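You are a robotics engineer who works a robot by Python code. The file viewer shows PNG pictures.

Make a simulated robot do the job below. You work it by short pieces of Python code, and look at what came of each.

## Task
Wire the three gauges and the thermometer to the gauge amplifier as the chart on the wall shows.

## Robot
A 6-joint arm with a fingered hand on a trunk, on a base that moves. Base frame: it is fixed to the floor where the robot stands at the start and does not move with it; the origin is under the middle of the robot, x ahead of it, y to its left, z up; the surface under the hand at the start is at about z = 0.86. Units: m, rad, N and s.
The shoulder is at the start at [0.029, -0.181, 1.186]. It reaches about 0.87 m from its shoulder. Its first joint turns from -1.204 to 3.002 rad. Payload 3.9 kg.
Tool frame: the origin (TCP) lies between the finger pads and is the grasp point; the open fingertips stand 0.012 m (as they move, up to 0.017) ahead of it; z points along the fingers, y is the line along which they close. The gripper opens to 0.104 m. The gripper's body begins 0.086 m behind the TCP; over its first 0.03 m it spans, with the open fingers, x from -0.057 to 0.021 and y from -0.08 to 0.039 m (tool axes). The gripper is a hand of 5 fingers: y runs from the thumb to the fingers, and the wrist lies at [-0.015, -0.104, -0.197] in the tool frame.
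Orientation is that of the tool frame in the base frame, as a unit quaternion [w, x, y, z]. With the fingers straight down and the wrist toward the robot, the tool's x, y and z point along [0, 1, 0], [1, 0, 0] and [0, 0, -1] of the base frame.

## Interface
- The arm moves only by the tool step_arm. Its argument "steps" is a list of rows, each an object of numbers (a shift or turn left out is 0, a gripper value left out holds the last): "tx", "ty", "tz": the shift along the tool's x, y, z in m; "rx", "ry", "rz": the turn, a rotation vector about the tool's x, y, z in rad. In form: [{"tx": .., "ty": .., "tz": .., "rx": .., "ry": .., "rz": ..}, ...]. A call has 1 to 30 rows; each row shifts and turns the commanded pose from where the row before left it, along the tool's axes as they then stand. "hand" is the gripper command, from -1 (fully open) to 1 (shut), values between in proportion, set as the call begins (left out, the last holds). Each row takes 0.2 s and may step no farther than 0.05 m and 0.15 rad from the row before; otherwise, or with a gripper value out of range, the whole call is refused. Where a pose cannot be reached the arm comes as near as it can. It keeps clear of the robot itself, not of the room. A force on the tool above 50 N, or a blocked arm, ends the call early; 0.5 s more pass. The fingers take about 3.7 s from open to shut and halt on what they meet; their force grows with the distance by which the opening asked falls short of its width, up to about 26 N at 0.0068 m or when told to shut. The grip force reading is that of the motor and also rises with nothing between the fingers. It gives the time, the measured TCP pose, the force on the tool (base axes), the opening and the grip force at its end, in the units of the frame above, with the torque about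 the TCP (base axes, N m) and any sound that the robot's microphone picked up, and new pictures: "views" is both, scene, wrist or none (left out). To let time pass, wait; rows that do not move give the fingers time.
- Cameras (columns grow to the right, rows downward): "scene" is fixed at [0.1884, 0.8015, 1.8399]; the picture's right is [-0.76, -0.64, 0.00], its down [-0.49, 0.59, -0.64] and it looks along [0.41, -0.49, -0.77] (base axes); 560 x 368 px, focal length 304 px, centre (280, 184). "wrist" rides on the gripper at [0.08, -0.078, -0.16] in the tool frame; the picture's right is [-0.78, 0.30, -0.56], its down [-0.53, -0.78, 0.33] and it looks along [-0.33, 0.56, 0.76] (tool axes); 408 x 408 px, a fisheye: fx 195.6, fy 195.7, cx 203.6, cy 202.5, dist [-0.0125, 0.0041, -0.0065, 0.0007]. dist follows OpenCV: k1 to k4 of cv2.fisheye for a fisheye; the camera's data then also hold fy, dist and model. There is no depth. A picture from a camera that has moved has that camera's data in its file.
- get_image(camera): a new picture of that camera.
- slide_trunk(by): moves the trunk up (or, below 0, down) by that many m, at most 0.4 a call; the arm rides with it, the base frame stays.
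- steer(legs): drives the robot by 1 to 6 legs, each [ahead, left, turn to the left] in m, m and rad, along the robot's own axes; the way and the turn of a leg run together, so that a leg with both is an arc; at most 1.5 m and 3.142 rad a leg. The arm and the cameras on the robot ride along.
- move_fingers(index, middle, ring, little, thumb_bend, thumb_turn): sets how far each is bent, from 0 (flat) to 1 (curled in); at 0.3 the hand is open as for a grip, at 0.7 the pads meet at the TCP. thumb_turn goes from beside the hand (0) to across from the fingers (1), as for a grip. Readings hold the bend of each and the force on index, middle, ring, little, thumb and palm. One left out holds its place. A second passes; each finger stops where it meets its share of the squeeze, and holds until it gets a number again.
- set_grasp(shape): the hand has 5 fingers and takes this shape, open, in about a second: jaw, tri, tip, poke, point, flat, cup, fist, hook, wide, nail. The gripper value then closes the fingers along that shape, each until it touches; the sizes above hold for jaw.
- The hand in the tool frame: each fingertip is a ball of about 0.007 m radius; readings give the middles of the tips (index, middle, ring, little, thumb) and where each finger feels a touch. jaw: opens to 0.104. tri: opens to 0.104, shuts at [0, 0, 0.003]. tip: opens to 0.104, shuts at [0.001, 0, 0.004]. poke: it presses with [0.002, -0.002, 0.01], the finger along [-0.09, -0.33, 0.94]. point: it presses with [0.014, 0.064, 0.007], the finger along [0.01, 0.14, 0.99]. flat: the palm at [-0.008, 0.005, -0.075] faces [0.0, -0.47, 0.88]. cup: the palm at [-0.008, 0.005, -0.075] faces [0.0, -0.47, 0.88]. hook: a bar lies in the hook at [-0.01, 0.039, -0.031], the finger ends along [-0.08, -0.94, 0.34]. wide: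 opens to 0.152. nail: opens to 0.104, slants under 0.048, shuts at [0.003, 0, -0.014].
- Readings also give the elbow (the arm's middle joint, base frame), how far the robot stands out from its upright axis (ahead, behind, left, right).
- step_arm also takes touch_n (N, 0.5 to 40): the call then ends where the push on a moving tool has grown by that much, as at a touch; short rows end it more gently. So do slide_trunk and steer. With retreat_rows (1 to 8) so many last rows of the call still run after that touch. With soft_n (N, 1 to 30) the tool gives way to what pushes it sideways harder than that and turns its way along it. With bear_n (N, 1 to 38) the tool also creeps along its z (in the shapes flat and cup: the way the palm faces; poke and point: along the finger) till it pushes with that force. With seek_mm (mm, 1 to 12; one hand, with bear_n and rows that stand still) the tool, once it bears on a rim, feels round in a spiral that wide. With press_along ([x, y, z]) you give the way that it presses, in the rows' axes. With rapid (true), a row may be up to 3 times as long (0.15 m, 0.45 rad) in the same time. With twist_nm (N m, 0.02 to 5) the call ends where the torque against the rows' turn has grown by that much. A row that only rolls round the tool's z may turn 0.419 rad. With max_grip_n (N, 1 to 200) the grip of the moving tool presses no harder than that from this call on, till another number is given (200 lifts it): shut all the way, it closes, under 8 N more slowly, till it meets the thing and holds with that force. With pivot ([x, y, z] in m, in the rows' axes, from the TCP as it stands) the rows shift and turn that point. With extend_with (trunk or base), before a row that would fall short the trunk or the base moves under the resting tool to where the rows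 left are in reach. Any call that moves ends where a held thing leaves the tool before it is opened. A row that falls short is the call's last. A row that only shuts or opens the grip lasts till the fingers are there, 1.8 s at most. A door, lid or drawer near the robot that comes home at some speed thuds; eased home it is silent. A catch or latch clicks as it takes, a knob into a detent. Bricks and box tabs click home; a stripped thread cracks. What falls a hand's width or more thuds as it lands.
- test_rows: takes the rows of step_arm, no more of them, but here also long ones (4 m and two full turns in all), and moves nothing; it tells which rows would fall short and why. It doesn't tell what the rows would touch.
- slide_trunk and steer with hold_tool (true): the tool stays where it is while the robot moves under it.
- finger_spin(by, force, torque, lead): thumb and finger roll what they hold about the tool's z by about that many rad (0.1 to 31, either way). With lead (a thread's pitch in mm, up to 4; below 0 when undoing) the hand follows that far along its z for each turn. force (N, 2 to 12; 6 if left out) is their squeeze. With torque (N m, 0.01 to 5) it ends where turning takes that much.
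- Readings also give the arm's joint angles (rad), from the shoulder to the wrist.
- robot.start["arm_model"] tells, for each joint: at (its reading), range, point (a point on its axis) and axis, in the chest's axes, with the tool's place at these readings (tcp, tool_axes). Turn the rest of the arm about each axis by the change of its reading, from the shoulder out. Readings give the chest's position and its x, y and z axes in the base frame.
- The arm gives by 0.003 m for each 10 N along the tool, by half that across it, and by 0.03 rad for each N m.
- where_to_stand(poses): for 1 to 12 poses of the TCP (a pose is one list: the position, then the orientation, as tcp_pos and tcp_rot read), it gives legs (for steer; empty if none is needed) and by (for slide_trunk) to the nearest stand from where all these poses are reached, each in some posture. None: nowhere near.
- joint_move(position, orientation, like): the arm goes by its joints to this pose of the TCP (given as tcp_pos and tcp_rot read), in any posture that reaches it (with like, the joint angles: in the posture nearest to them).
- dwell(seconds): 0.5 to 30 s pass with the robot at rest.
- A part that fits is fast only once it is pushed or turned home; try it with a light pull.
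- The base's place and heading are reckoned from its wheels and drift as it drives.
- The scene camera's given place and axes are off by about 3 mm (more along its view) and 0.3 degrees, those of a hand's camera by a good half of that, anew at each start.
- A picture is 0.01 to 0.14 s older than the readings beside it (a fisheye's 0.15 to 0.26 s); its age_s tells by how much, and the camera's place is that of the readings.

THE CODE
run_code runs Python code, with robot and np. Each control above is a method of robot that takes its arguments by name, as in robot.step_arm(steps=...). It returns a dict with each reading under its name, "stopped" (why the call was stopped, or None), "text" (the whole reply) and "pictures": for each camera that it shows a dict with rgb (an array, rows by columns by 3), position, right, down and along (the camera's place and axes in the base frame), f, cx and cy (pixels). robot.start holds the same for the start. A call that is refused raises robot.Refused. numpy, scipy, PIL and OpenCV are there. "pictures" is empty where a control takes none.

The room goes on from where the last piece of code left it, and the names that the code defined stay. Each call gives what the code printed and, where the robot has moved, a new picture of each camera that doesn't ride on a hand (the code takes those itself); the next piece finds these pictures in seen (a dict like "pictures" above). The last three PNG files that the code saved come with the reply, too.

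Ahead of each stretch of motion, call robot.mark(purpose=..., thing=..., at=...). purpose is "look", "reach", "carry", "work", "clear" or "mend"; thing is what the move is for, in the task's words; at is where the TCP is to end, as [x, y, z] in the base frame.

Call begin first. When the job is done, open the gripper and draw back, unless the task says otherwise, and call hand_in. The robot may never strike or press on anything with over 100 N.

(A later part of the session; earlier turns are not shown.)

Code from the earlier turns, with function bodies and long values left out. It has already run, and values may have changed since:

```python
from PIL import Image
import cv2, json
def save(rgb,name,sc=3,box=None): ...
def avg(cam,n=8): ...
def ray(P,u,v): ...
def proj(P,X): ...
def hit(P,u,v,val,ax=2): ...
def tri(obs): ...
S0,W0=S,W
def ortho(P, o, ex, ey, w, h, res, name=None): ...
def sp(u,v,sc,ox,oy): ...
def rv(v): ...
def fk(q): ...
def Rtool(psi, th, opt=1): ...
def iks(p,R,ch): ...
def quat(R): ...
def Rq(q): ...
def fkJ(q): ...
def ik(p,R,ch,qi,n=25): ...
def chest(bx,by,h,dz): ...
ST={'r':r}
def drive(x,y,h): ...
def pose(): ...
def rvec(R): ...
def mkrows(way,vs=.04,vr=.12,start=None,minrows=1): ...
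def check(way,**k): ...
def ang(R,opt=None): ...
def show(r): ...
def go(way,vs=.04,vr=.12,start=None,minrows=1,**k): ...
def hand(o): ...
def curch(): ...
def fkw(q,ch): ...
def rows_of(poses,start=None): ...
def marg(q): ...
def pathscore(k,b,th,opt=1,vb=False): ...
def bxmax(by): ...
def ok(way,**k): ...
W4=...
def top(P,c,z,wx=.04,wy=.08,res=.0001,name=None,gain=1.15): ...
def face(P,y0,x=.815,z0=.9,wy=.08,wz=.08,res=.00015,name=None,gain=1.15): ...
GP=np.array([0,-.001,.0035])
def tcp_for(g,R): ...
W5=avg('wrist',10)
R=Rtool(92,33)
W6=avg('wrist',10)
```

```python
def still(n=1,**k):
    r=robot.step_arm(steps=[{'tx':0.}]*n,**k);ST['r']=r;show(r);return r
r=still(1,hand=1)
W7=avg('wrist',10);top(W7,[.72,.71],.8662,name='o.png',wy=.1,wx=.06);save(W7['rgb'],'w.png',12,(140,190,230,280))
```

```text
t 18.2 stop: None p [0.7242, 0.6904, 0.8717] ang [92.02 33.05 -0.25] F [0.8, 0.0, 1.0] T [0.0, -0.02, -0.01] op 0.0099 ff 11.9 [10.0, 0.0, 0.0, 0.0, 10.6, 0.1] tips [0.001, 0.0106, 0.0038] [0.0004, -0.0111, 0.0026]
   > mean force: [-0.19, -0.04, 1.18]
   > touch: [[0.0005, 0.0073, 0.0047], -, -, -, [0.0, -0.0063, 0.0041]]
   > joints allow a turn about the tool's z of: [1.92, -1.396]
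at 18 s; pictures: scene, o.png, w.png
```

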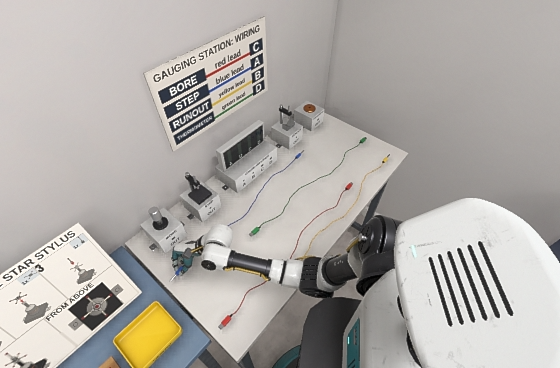

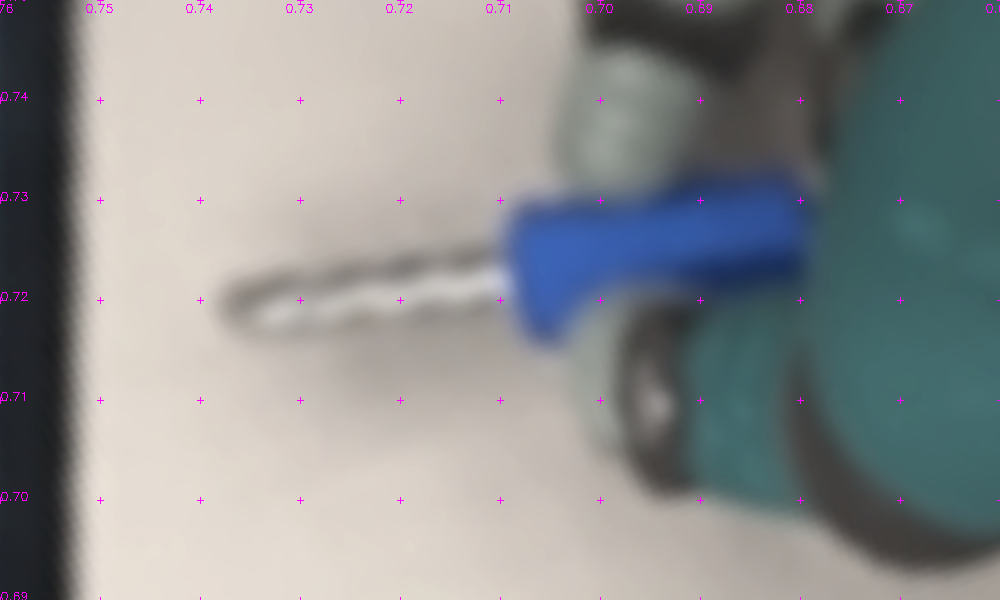

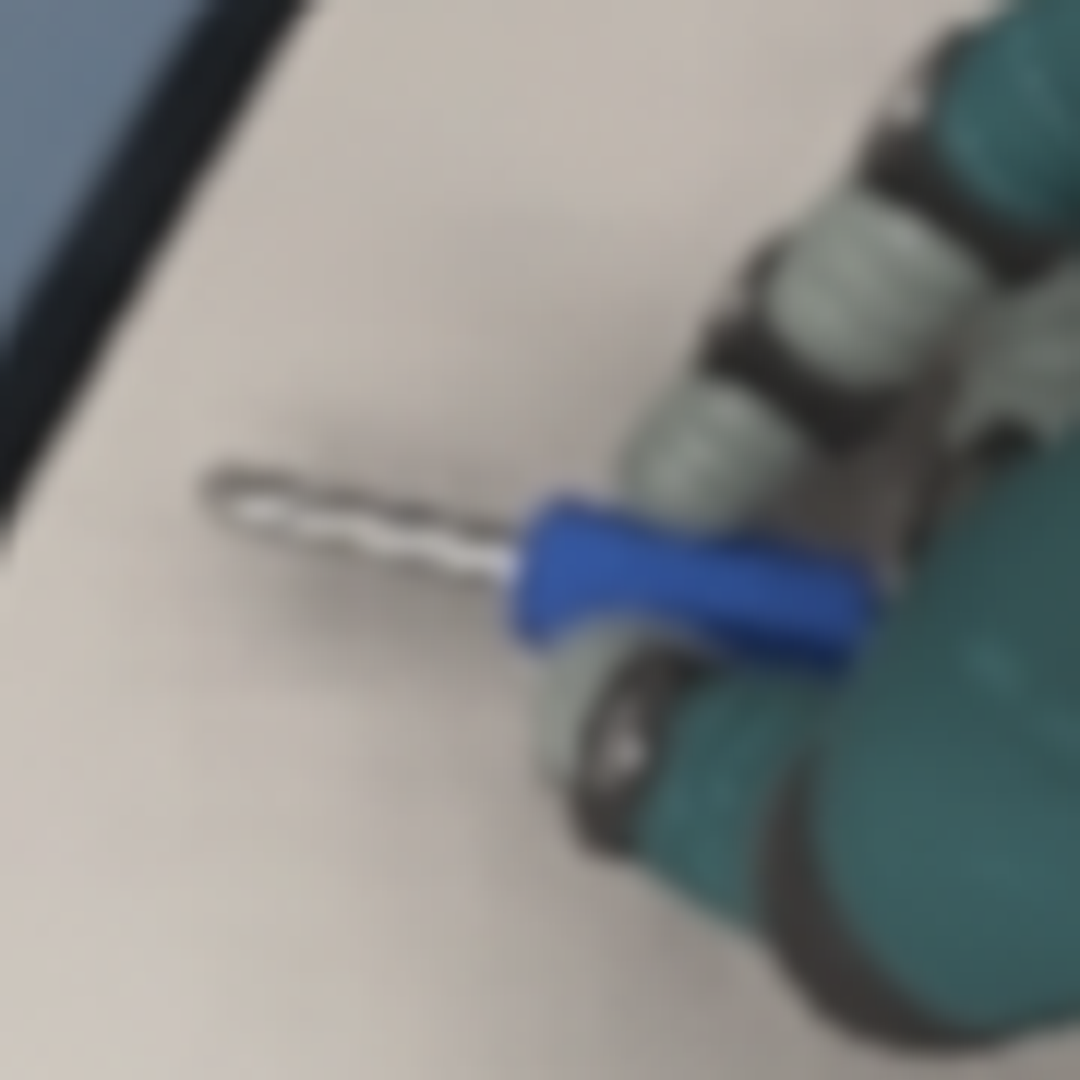

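```python
print(hit(W5,*sp(1126,657,3,0,0),.813,0),hit(W4,*sp(1033,692,3,0,0),.813,0),hit(S0,*sp(805,430,10,130,165),.815,0))
r7=ST['r']
R=Rtool(-5,33)
way=[([.722,.68,.90],Rtool(88,33)),([.715,.56,.915],Rtool(40,33)),([.735,.466,.908],R)]
if ok(way):
    robot.mark(purpose='carry',thing='blue lead plug to the STEP gauge',at=[0.795,0.466,0.906])
    go(way,vs=.03)
    W8=avg('wrist',12);S8=avg('scene',3);save(W8['rgb'],'w.png',12,(140,190,230,280));save(W8['rgb'],'w2.png',3);save(S8['rgb'],'s.png',8,(150,160,290,280))
```

```text
[0.813  0.4699 0.9049] [0.813  0.4671 0.9077] [0.815  0.4631 0.9068]
every row is in reach
t 21.9 stop: None p [0.7345, 0.4656, 0.9098] ang [-5.14 33.19  0.38] F [0.3, -0.2, -1.2] T [0.01, -0.03, -0.01] op 0.0093 ff 11.8 [9.7, 0.0, 0.1, 0.0, 9.8, 0.1] tips [0.001, 0.0106, 0.0038] [0.0019, -0.0115, 0.0016]
   > touch: [[-0.0003, 0.0065, 0.0043], -, -, -, [0.0009, -0.006, 0.0041]]
   > joints allow a turn about the tool's z of: [0.873, -5.061]
at 22 s; pictures: scene, w.png, w2.png, s.png
```

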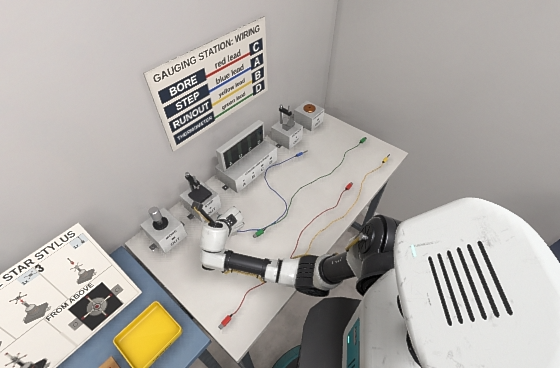

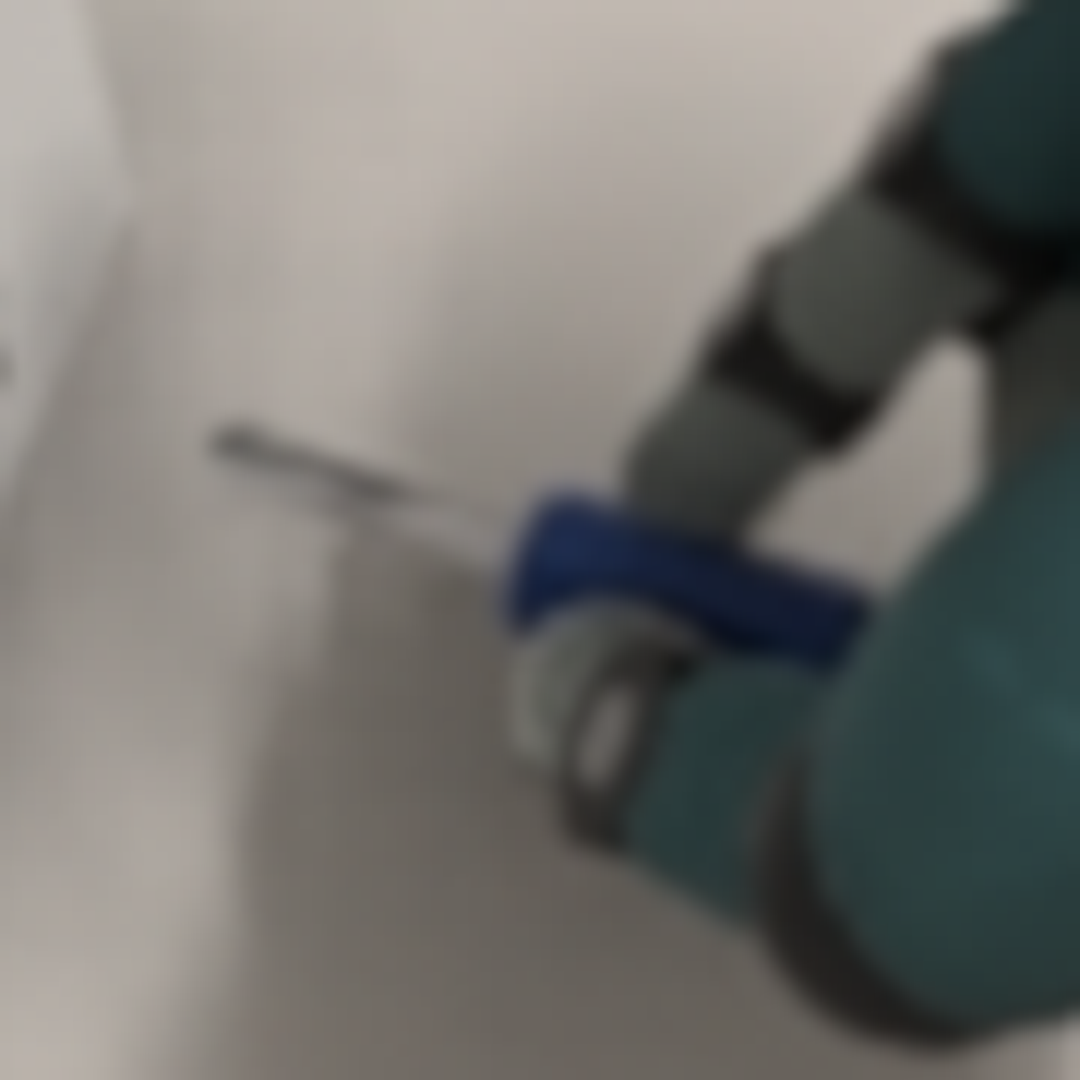

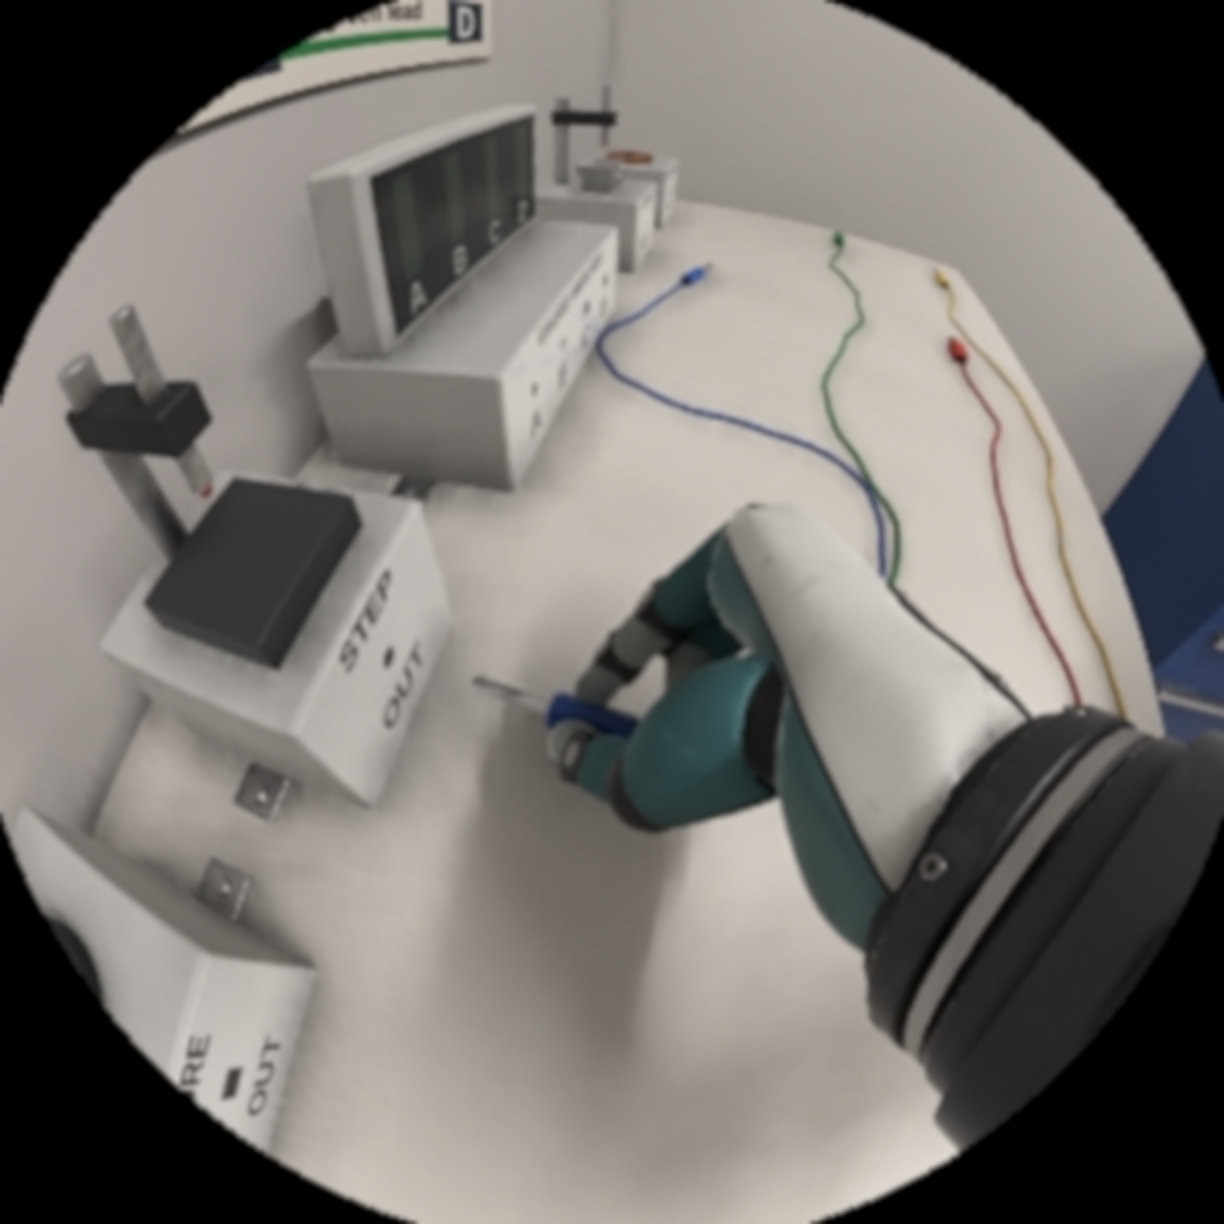

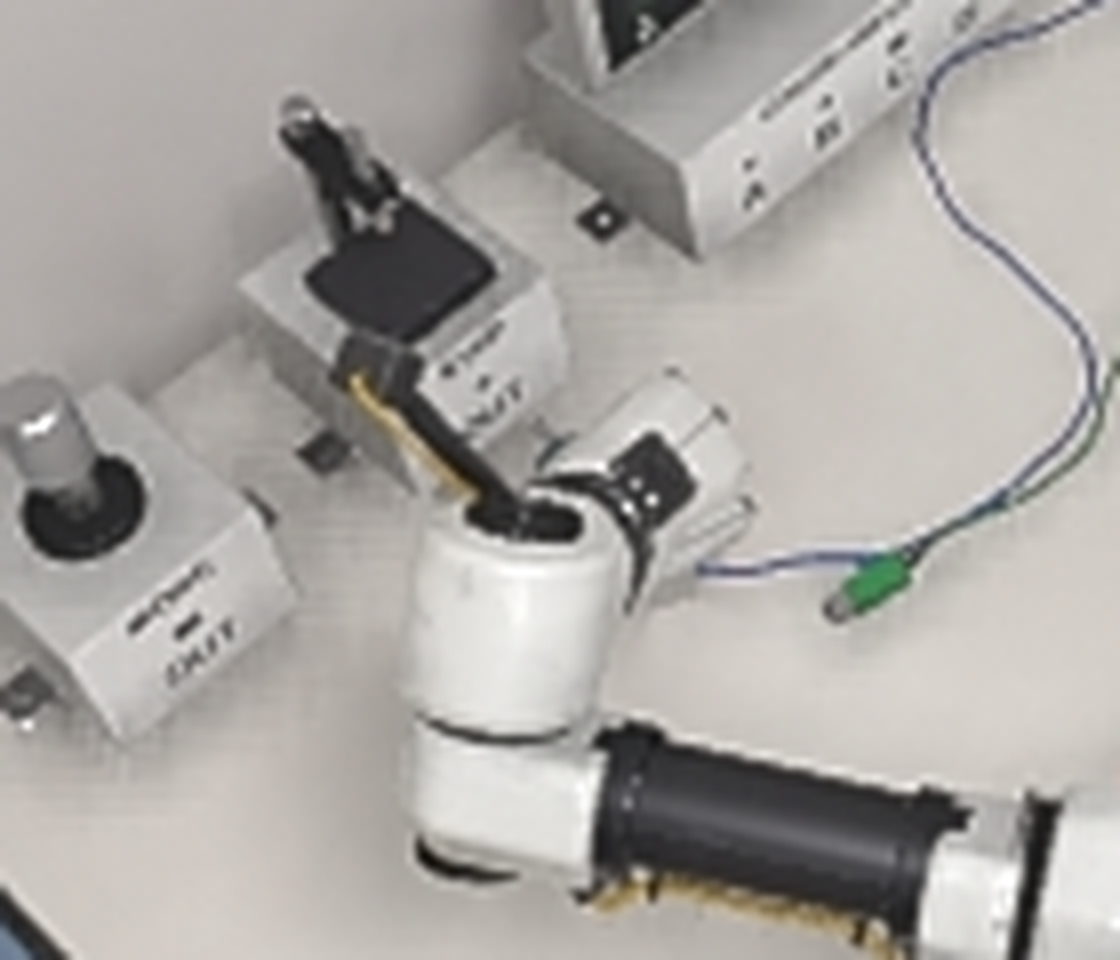

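```python
def dark(P,u,v,r=4):
    g=P['rgbf'].mean(2)
    for i in range(4):
        jj,ii=np.mgrid[0:g.shape[0],0:g.shape[1]];d=np.hypot(ii-u,jj-v);bg=np.median(g[(d>r)&(d<r+1.5)]);w=np.clip(bg-g,0,None)*(d<=r);w=np.clip(w-.25*w.max(),0,None)
        u,v=(w*ii).sum()/w.sum(),(w*jj).sum()/w.sum()
    return u,v
a=dark(W8,129.5,218.5);b=dark(W5,375,218.5,3);c=dark(W4,344,230,3);print(a,b,c)
print(tri([(W8,*a),(W5,*b)]),tri([(W8,*a),(W5,*b),(W4,*c)]))
for n,uv in [('TL',(291,737)),('TR',(418,502)),('BL',(371,806)),('ampTL',(503,376)),('ampBL',(513,488)),('ampTR',(617,230)),('boreTR',(208,953)),('boreBR',(316,968))]:
    print(n,hit(W8,*sp(*uv,3,0,0),.94 if 'T' in n else .86))
top(W8,[.77,.465],.904,wx=.11,wy=.05,name='o.png',gain=1.4)
face(W8,.465,.812,wy=.12,wz=.1,name='f.png')
A=np.hstack([S8['rgb'][200:225,203:228],S0['rgb'][200:225,203:228]]);save(A,'s.png',24)
print(proj(S8,[.783,.459,.904]))
```

```text
(np.float64(129.1082902689537), np.float64(218.68971738598142)) (np.float64(374.8319963934825), np.float64(218.77636013653245)) (np.float64(343.7818784808168), np.float64(230.65390044863864))
(array([0.8219, 0.4569, 0.8947]), [array([-0.93,  0.19]), array([0.27, 0.7 ])]) (array([0.8218, 0.4569, 0.8949]), [array([-0.88,  0.04]), array([0.43, 0.69]), array([-0.24,  0.01])])
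TL [0.8169 0.5107 0.94  ]
TR [0.8148 0.415  0.94  ]
BL [0.8198 0.5082 0.86  ]
ampTL [0.8124 0.3287 0.94  ]
ampBL [0.8163 0.321  0.86  ]
ampTR [0.8069 0.0965 0.94  ]
boreTR [0.8177 0.5798 0.94  ]
boreBR [0.8203 0.5809 0.86  ]
[217.194  212.3168]
at 22 s; pictures: o.png, f.png, s.png
```

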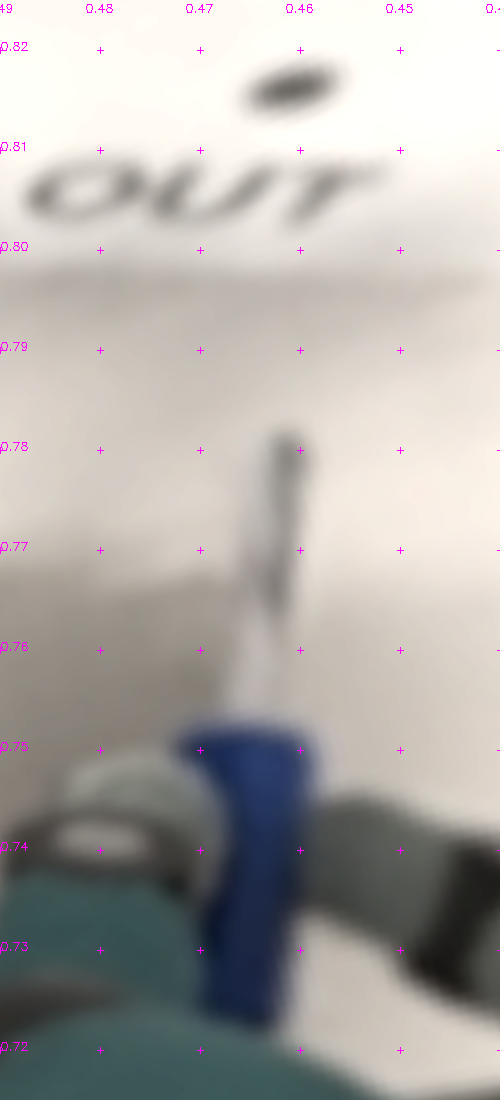

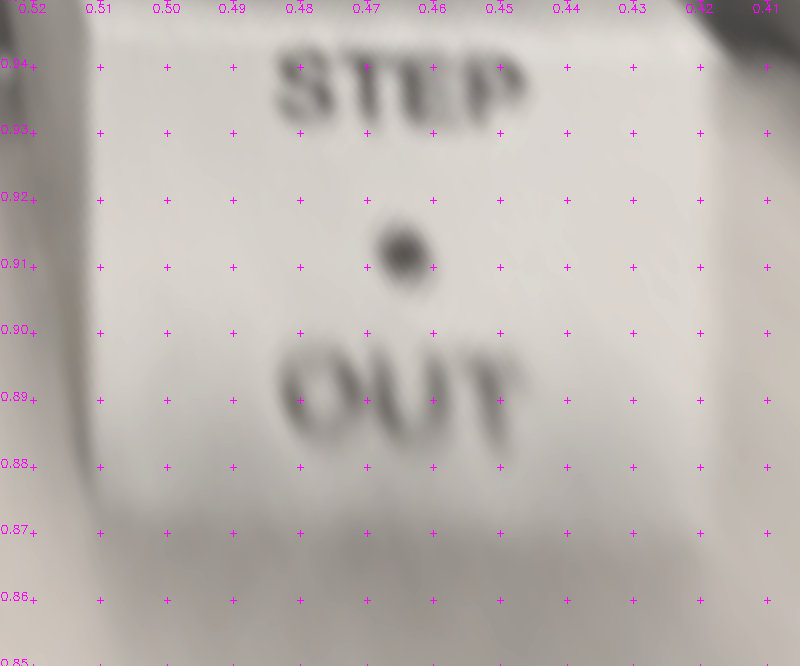

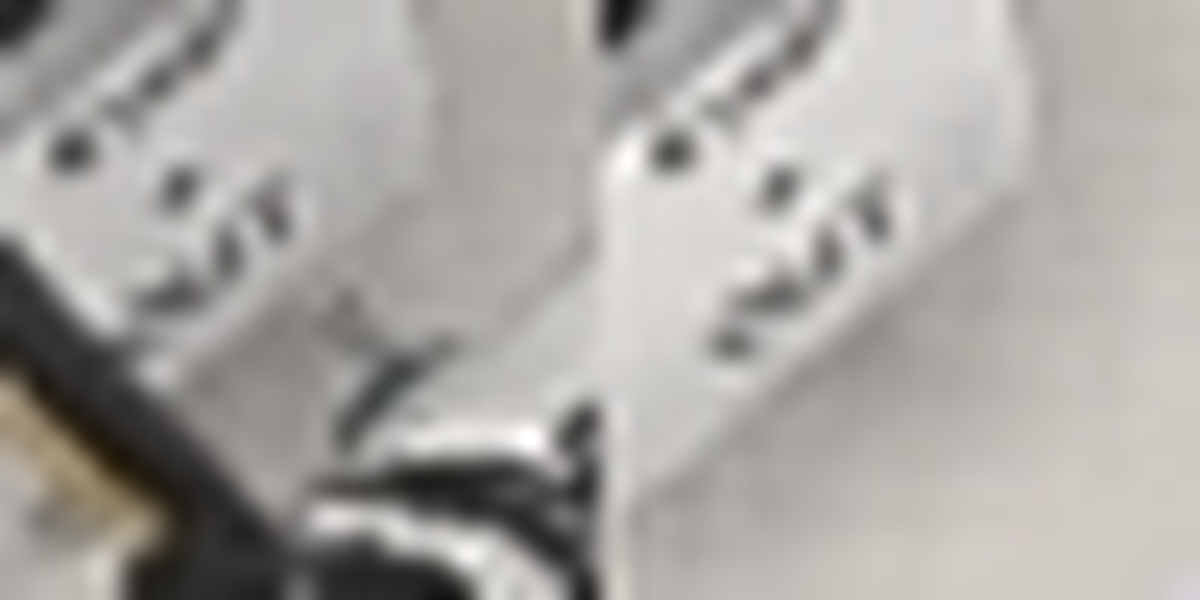

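```python
print(proj(S8,[.782,.4622,.904])-proj(S8,[.816,.4607,.904]))
face(W5,.465,.817,wy=.12,wz=.1,name='f.png')
p,R=pose();TIP=R.T@(np.array([.782,.4622,.904])-p);print(TIP)
R=Rtool(-.6,33)
go([(np.array([.809,.4608,.904])-R@TIP,R)],vs=.012)
W9=avg('wrist',12);p,R=pose();t=p+R@TIP;print(t)
top(W9,[.795,.46],t[2],wx=.09,wy=.05,name='o.png',gain=1.3)
S9=avg('scene',3);A=np.hstack([S9['rgb'][200:225,203:228],S0['rgb'][200:225,203:228]]);save(A,'s.png',24)
```

```text
[5.8313 5.0789]
[ 0.0367 -0.0009  0.0309]
t 23.2 stop: None p [0.762, 0.461, 0.9097] ang [-0.69 33.13 -0.09] F [1.1, -0.2, -0.6] T [0.01, 0.0, 0.03] op 0.0089 ff 11.4 [9.5, 0.1, 0.0, 0.0, 9.7, 0.1] tips [0.001, 0.0106, 0.0038] [0.0006, -0.0116, 0.0028]
   > touch: [[0.0008, 0.0067, 0.0053], -, -, -, [-0.0002, -0.0062, 0.0043]]
   > joints allow a turn about the tool's z of: [0.873, -1.92]
[0.8096 0.4613 0.9039]
at 23 s; pictures: scene, f.png, o.png, s.png
```

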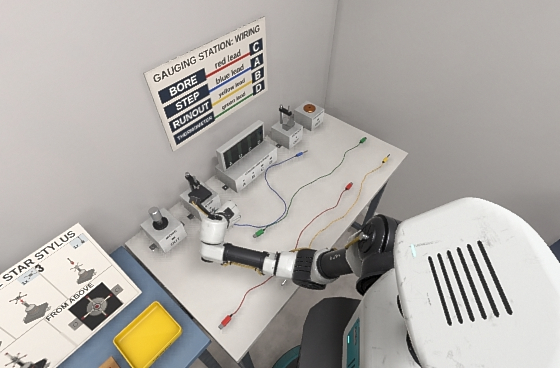

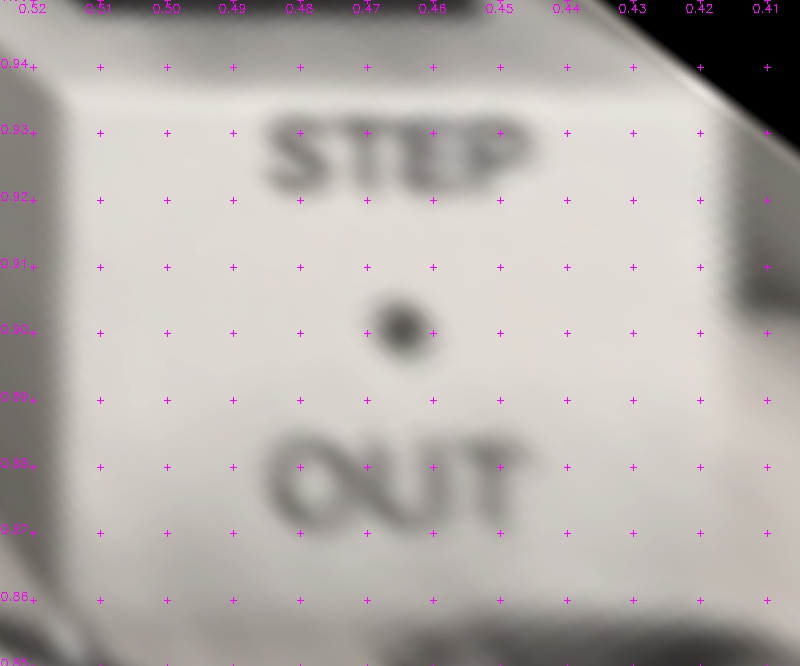

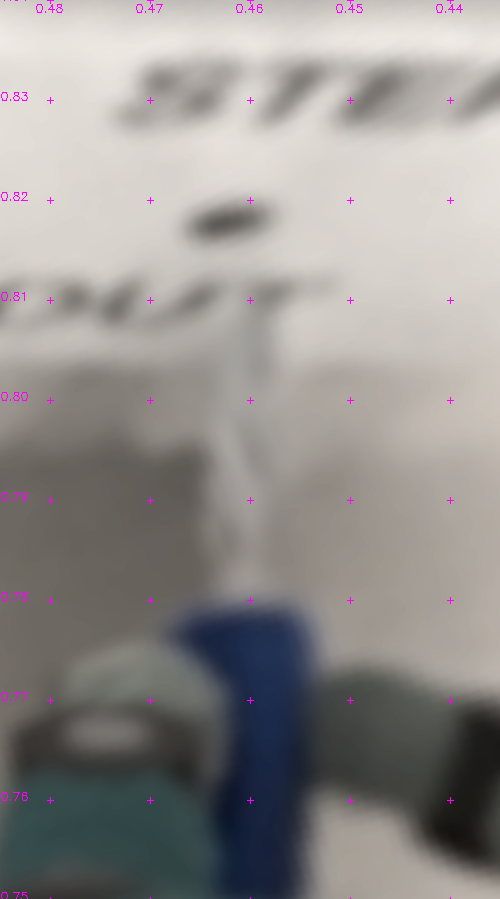

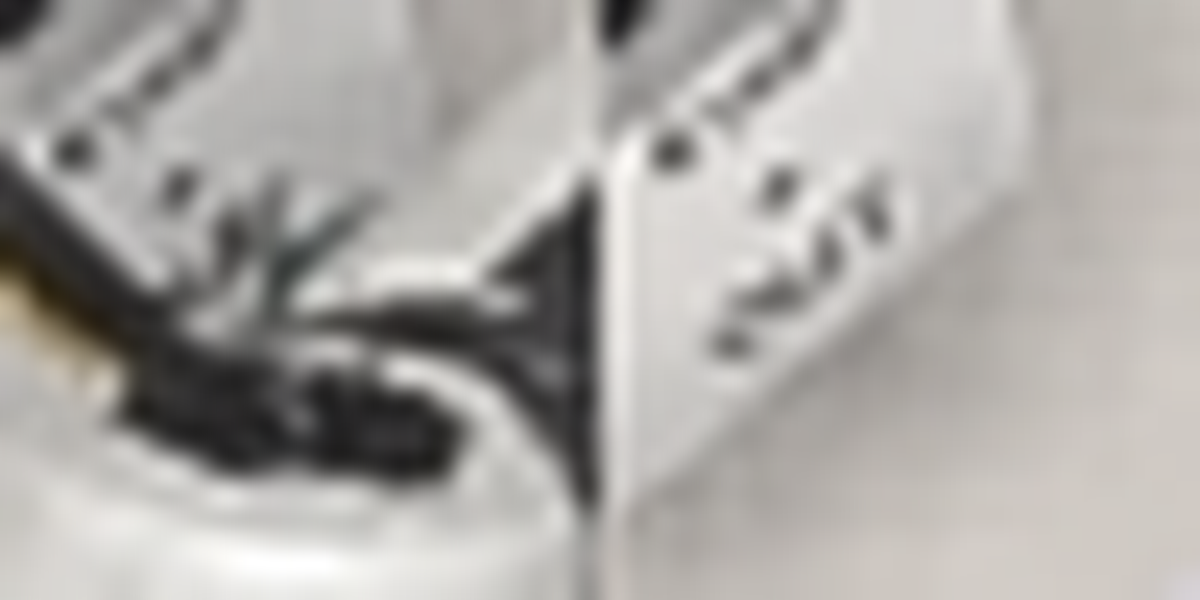

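```python
robot.mark(purpose='work',thing='blue lead plug into the STEP gauge socket',at=[0.80,0.4627,0.9105])
p,R=pose()
r=go([(p+[.003,.0016,.0008],R),(p+[.018,.0014,.0008],R)],vs=.002,touch_n=2)
W10=avg('wrist',12);p,R=pose();t=p+R@TIP;print(t)
top(W10,[.805,.46],t[2],wx=.08,wy=.05,name='o.png',gain=1.3)
```

```text
t 25.8 stop: None p [0.7789, 0.4615, 0.9116] ang [-0.69 33.13 -0.09] F [-1.1, -0.4, 0.1] T [0.0, 0.02, 0.03] op 0.0087 ff 11.8 [9.5, 0.1, 0.0, 0.1, 9.7, 0.0] tips [0.001, 0.0106, 0.0038] [0.0006, -0.0116, 0.0028]
   > touch: [[0.0019, 0.0072, 0.0047], -, -, -, [0.0019, -0.0059, 0.0037]]
   > joints allow a turn about the tool's z of: [0.873, -1.92]
[0.8265 0.4618 0.9058]
at 26 s; pictures: scene, o.png
```

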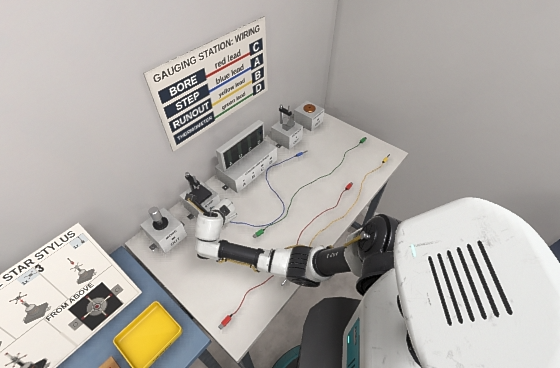

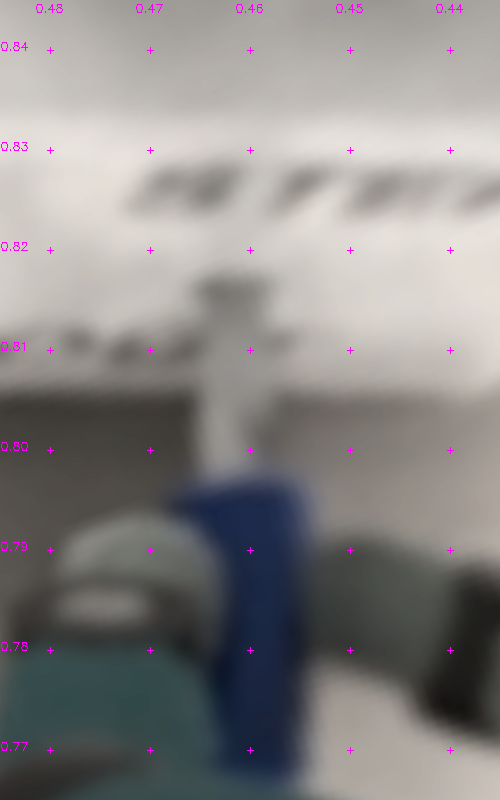

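```python
p,R=pose()
r=go([(p+[.023,-.0003,-.0004],R)],vs=.0025,touch_n=12)
W11=avg('wrist',12);p,R=pose();t=p+R@TIP;print(t)
top(W11,[.805,.46],t[2],wx=.08,wy=.05,name='o.png',gain=1.3)
```

```text
t 28.3 stop: stopped in row 10: the force on the tool changed by as much as was asked; the commanded pose now lies on the row's line, as far along as the tool got p [0.7927, 0.4628, 0.9141] ang [-0.91 33.1  -0.15] F [-4.4, 0.3, 7.3] T [-0.01, 0.0, -0.04] op 0.0061 ff 26.2 [22.7, 0.1, 0.1, 0.0, 23.0, 0.0] tips [0.0003, 0.0072, 0.0032] [0.0019, -0.0062, 0.0008]
   > touch: [[-0.0032, 0.0061, 0.0086], -, -, -, [-0.0019, -0.0054, 0.0075]]
   > joints allow a turn about the tool's z of: [1.047, -1.92]
   > stopped in row 10: the force on the tool changed by as much as was asked; the commanded pose now lies on the row's line, as far along as the tool got
[0.8403 0.463  0.9082]
at 28 s; pictures: scene, o.png
```

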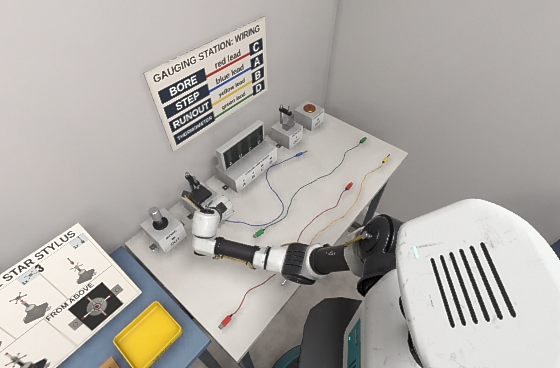

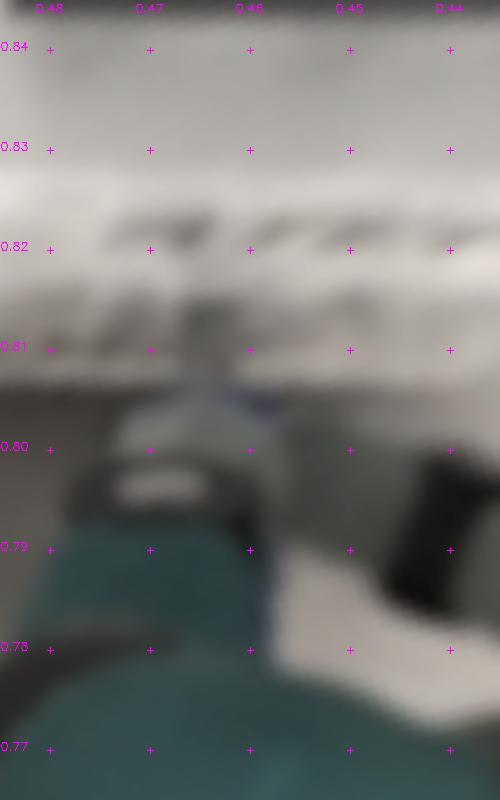

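```python
robot.mark(purpose='mend',thing='blue lead plug in the STEP gauge socket',at=[0.786,0.4625,0.9075])
p,R=pose()
r=still(1,hand=hand(.027))
r=go([([.786,.4625,.9075],R)],vs=.006)
W12=avg('wrist',12)
top(W12,[.80,.46],.905,wx=.08,wy=.07,name='o.png',gain=1.4)
```

```text
t 30.4 stop: None p [0.7935, 0.4617, 0.9164] ang [-0.91 32.99 -0.15] F [-0.2, -0.5, -0.6] T [0.0, 0.0, -0.03] op 0.0281 ff 0.0 [0.0, 0.1, 0.0, 0.0, 0.0, 0.0] tips [0.0005, 0.021, 0.0043] [0.0001, -0.0219, 0.0023]
   > mean force: [-0.33, -0.19, 0.3]
   > joints allow a turn about the tool's z of: [1.047, -1.92]
t 31.5 stop: None p [0.7853, 0.4624, 0.9011] ang [-0.95 33.35 -0.41] F [0.2, -0.5, 0.0] T [-0.02, 0.0, 0.0] op 0.0281 ff 0.0 [0.1, 0.0, 0.0, 0.0, 0.0, 0.0] tips [0.0005, 0.021, 0.0043] [0.0001, -0.0219, 0.0023]
   > joints allow a turn about the tool's z of: [0.873, -1.92]
at 32 s; pictures: scene, o.png
```

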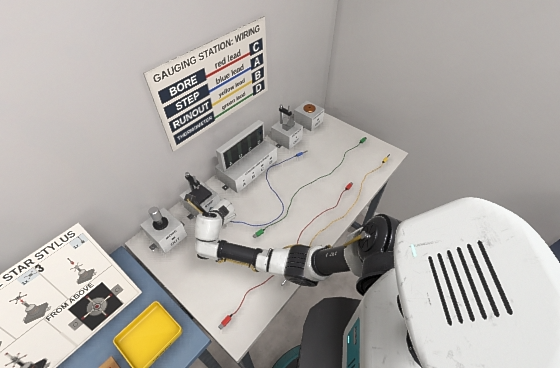

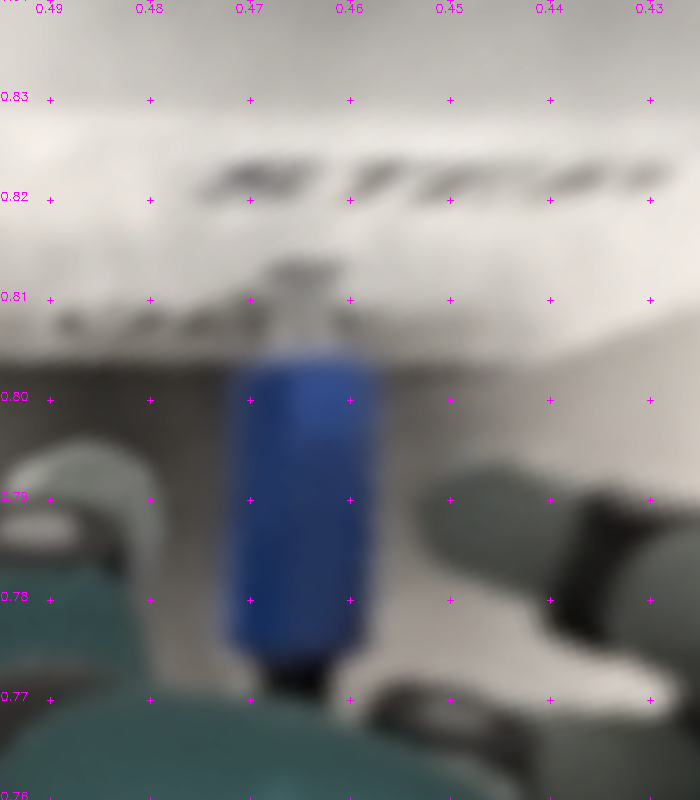

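```python
p,R=pose()
r=go([(p+[-.0005,.002,.0055],R)],vs=.006)
r=still(1,hand=1)
W13=avg('wrist',12)
top(W13,[.80,.46],.905,wx=.08,wy=.07,name='o.png',gain=1.4)
```

```text
t 32.4 stop: None p [0.7851, 0.4647, 0.9071] ang [-0.95 33.35 -0.41] F [0.1, 0.0, 0.4] T [-0.03, -0.02, 0.03] op 0.0281 ff 0.0 [0.0, 0.0, 0.0, 0.1, 0.0, 0.0] tips [0.0005, 0.021, 0.0043] [0.0001, -0.0219, 0.0023]
   > joints allow a turn about the tool's z of: [0.873, -1.92]
t 34.3 stop: None p [0.7851, 0.4648, 0.9069] ang [-0.95 33.35 -0.41] F [0.4, -0.7, 0.8] T [0.0, 0.0, 0.0] op 0.0107 ff 26.0 [24.0, 0.1, 0.0, 0.1, 24.2, 0.1] tips [0.0001, 0.0133, 0.0031] [0.0001, -0.0091, 0.0022]
   > mean force: [-0.25, -0.05, -0.11]
   > touch: [[0.0009, 0.01, 0.0026], -, -, -, [-0.0004, -0.0036, 0.0022]]
   > joints allow a turn about the tool's z of: [0.873, -1.92]
at 34 s; pictures: scene, o.png
```

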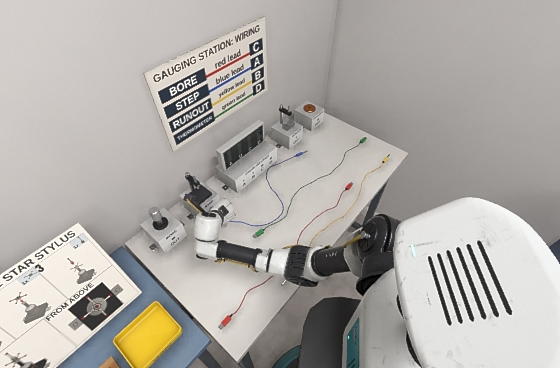

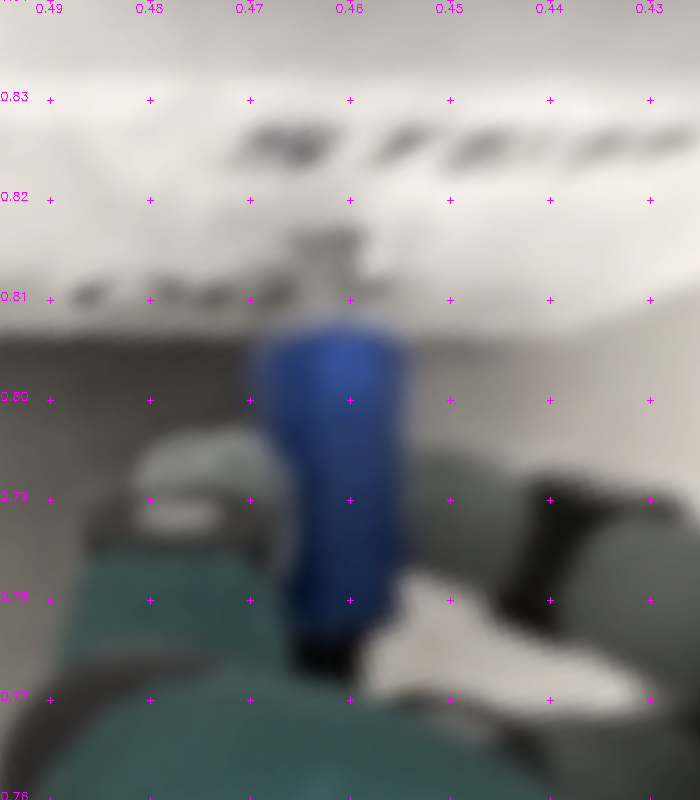

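```python
robot.mark(purpose='work',thing='blue lead plug into the STEP gauge socket',at=[0.795,0.463,0.907])
p,R=pose()
r=go([(p+[.013,-.0012,0],R)],vs=.0018,touch_n=18)
W14=avg('wrist',12)
top(W14,[.80,.46],.905,wx=.08,wy=.07,name='o.png',gain=1.4)
```

```text
t 36.5 stop: None p [0.7915, 0.4636, 0.9069] ang [-1.32 32.88 -0.39] F [-12.5, 2.7, 2.0] T [-0.05, 0.06, -0.08] op 0.0107 ff 26.3 [22.7, 0.0, 0.1, 0.1, 25.6, 0.0] tips [0.0001, 0.0133, 0.0031] [-0.0019, -0.0087, 0.0018]
   > touch: [[0.001, 0.009, 0.0023], -, -, -, [-0.0021, -0.0042, 0.0022]]
   > joints allow a turn about the tool's z of: [1.047, -1.92]
at 37 s; pictures: scene, o.png
```

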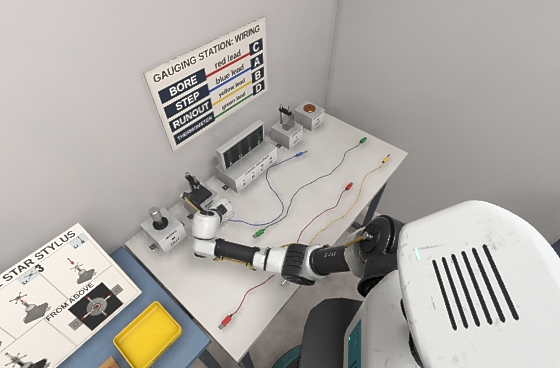

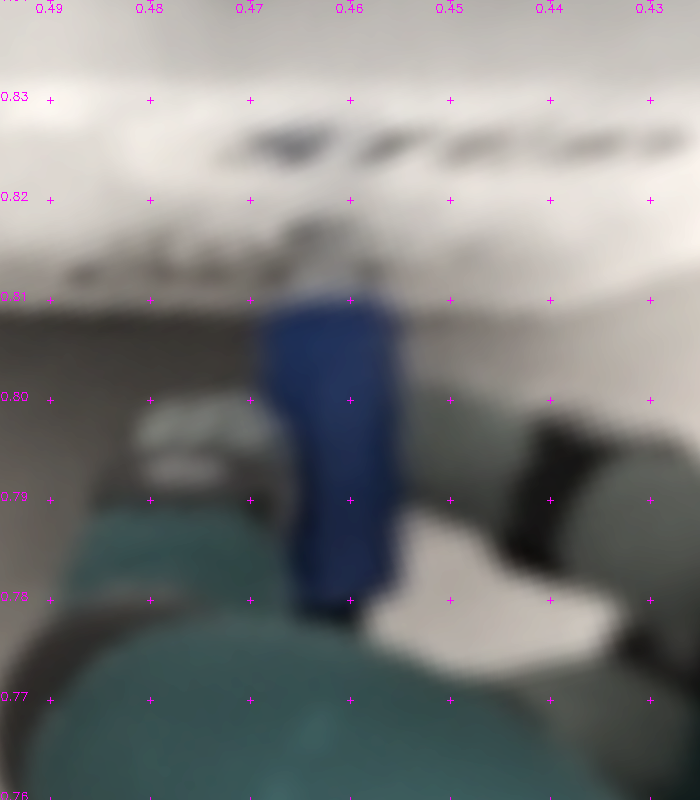

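```python
p,R=pose()
r=go([(p+[.010,0,0],R)],vs=.0018,touch_n=14)
W15=avg('wrist',12)
top(W15,[.80,.46],.905,wx=.08,wy=.07,name='o.png',gain=1.4)
```

```text
t 38.5 stop: None p [0.7997, 0.4644, 0.9078] ang [-1.32 32.88 -0.39] F [-16.4, 3.5, 1.9] T [0.04, 0.04, -0.18] op 0.0105 ff 26.3 [22.8, 0.1, 0.0, 0.0, 26.5, 0.0] tips [0.0001, 0.0133, 0.0031] [-0.0041, -0.0085, 0.0019]
   > touch: [[0.0004, 0.0093, 0.0037], -, -, -, [-0.0036, -0.0035, 0.0018]]
   > joints allow a turn about the tool's z of: [1.047, -1.745]
   > heard: snap
at 38 s; pictures: scene, o.png
```

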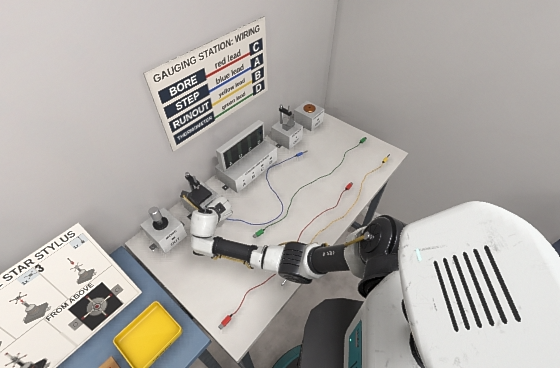

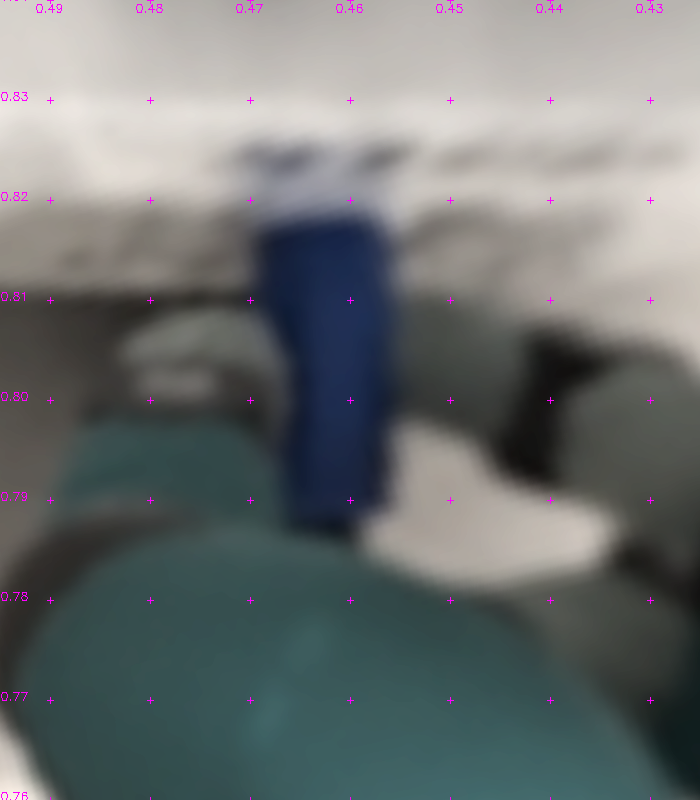

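```python
p,R=pose()
r=go([(p+[-.011,0,0],R)],vs=.004)
W16=avg('wrist',12)
top(W16,[.80,.46],.905,wx=.08,wy=.07,name='o.png',gain=1.4)
```

```text
t 39.6 stop: None p [0.7994, 0.4632, 0.9073] ang [-1.03 33.35 -0.55] F [-1.0, 0.6, -0.1] T [-0.05, -0.02, -0.06] op 0.0105 ff 26.1 [23.1, 0.0, 0.1, 0.1, 23.9, 0.1] tips [0.0001, 0.0133, 0.0031] [-0.0027, -0.0082, 0.0017]
   > touch: [[0.0012, 0.009, 0.0025], -, -, -, [-0.0032, -0.0033, 0.0023]]
   > joints allow a turn about the tool's z of: [1.047, -1.92]
at 40 s; pictures: scene, o.png
```

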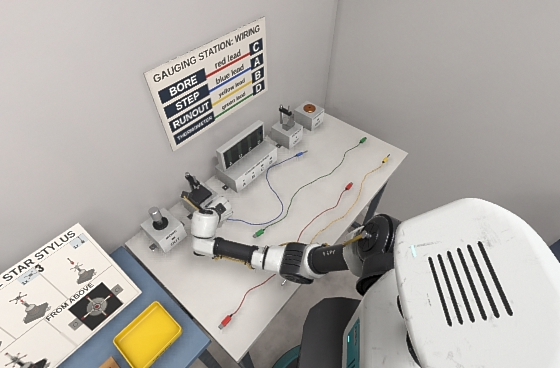

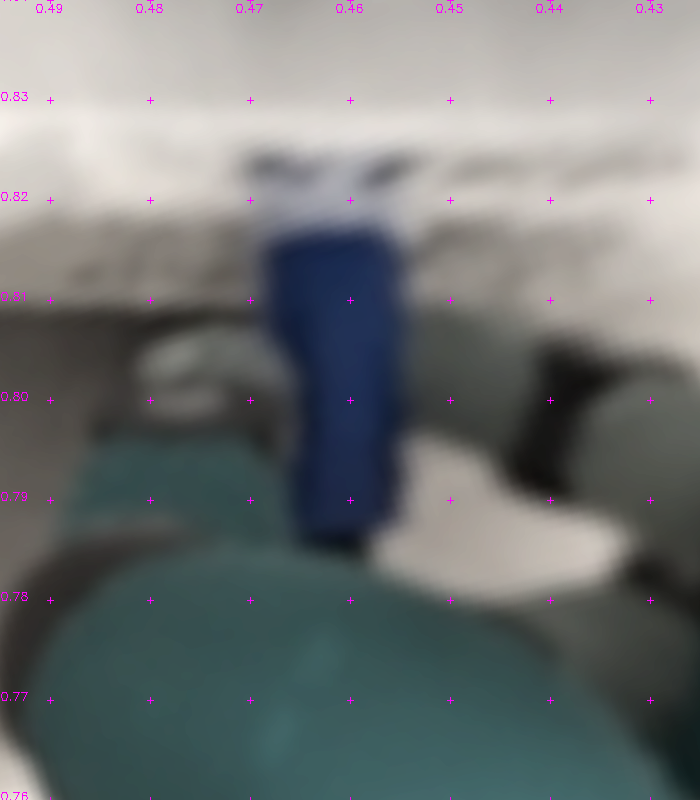

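```python
p,R=pose()
r=go([(p+[-.004,0,0],R)],vs=.002,touch_n=4)
W17=avg('wrist',12);S=avg('scene',3);S['cx']=279.5;S['cy']=183.5
top(W17,[.80,.46],.905,wx=.08,wy=.07,name='o.png',gain=1.4)
def smap(name='m.png'):
    S=avg('scene',3);S['cx']=279.5;S['cy']=183.5
    im=ortho(S,[1.0,0.85,0.865],[0,-1,0],[-1,0,0],1.25,0.7,0.001).copy()
    for y in np.arange(-.4,.86,.1):
        c=int(round((0.85-y)*1000));cv2.line(im,(c,0),(c,15),(255,0,0),1);cv2.putText(im,'%.1f'%y,(c,28),0,.4,(255,0,0))
    for x in np.arange(.3,1,.1):
        c=int(round((1-x)*1000));cv2.line(im,(0,c),(15,c),(255,0,0),1);cv2.putText(im,'%.1f'%x,(18,c),0,.4,(255,0,0))
    Image.fromarray(im).save(name);return S
S=smap();save(W17['rgb'],'w2.png',3)
```

```text
t 40.8 stop: stopped in row 4: the force on the tool changed by as much as was asked; the commanded pose now lies on the row's line, as far along as the tool got p [0.7989, 0.4633, 0.9073] ang [-0.84 33.46 -0.37] F [0.9, 0.8, 0.0] T [-0.01, -0.02, -0.02] op 0.0104 ff 25.8 [23.1, 0.0, 0.0, 0.0, 23.8, 0.0] tips [0.0001, 0.0133, 0.0031] [-0.0014, -0.0088, 0.0018]
   > touch: [[0.0007, 0.0095, 0.0034], -, -, -, [-0.002, -0.0041, 0.002]]
   > joints allow a turn about the tool's z of: [1.047, -1.92]
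   > stopped in row 4: the force on the tool changed by as much as was asked; the commanded pose now lies on the row's line, as far along as the tool got
at 41 s; pictures: scene, o.png, m.png, w2.png
```

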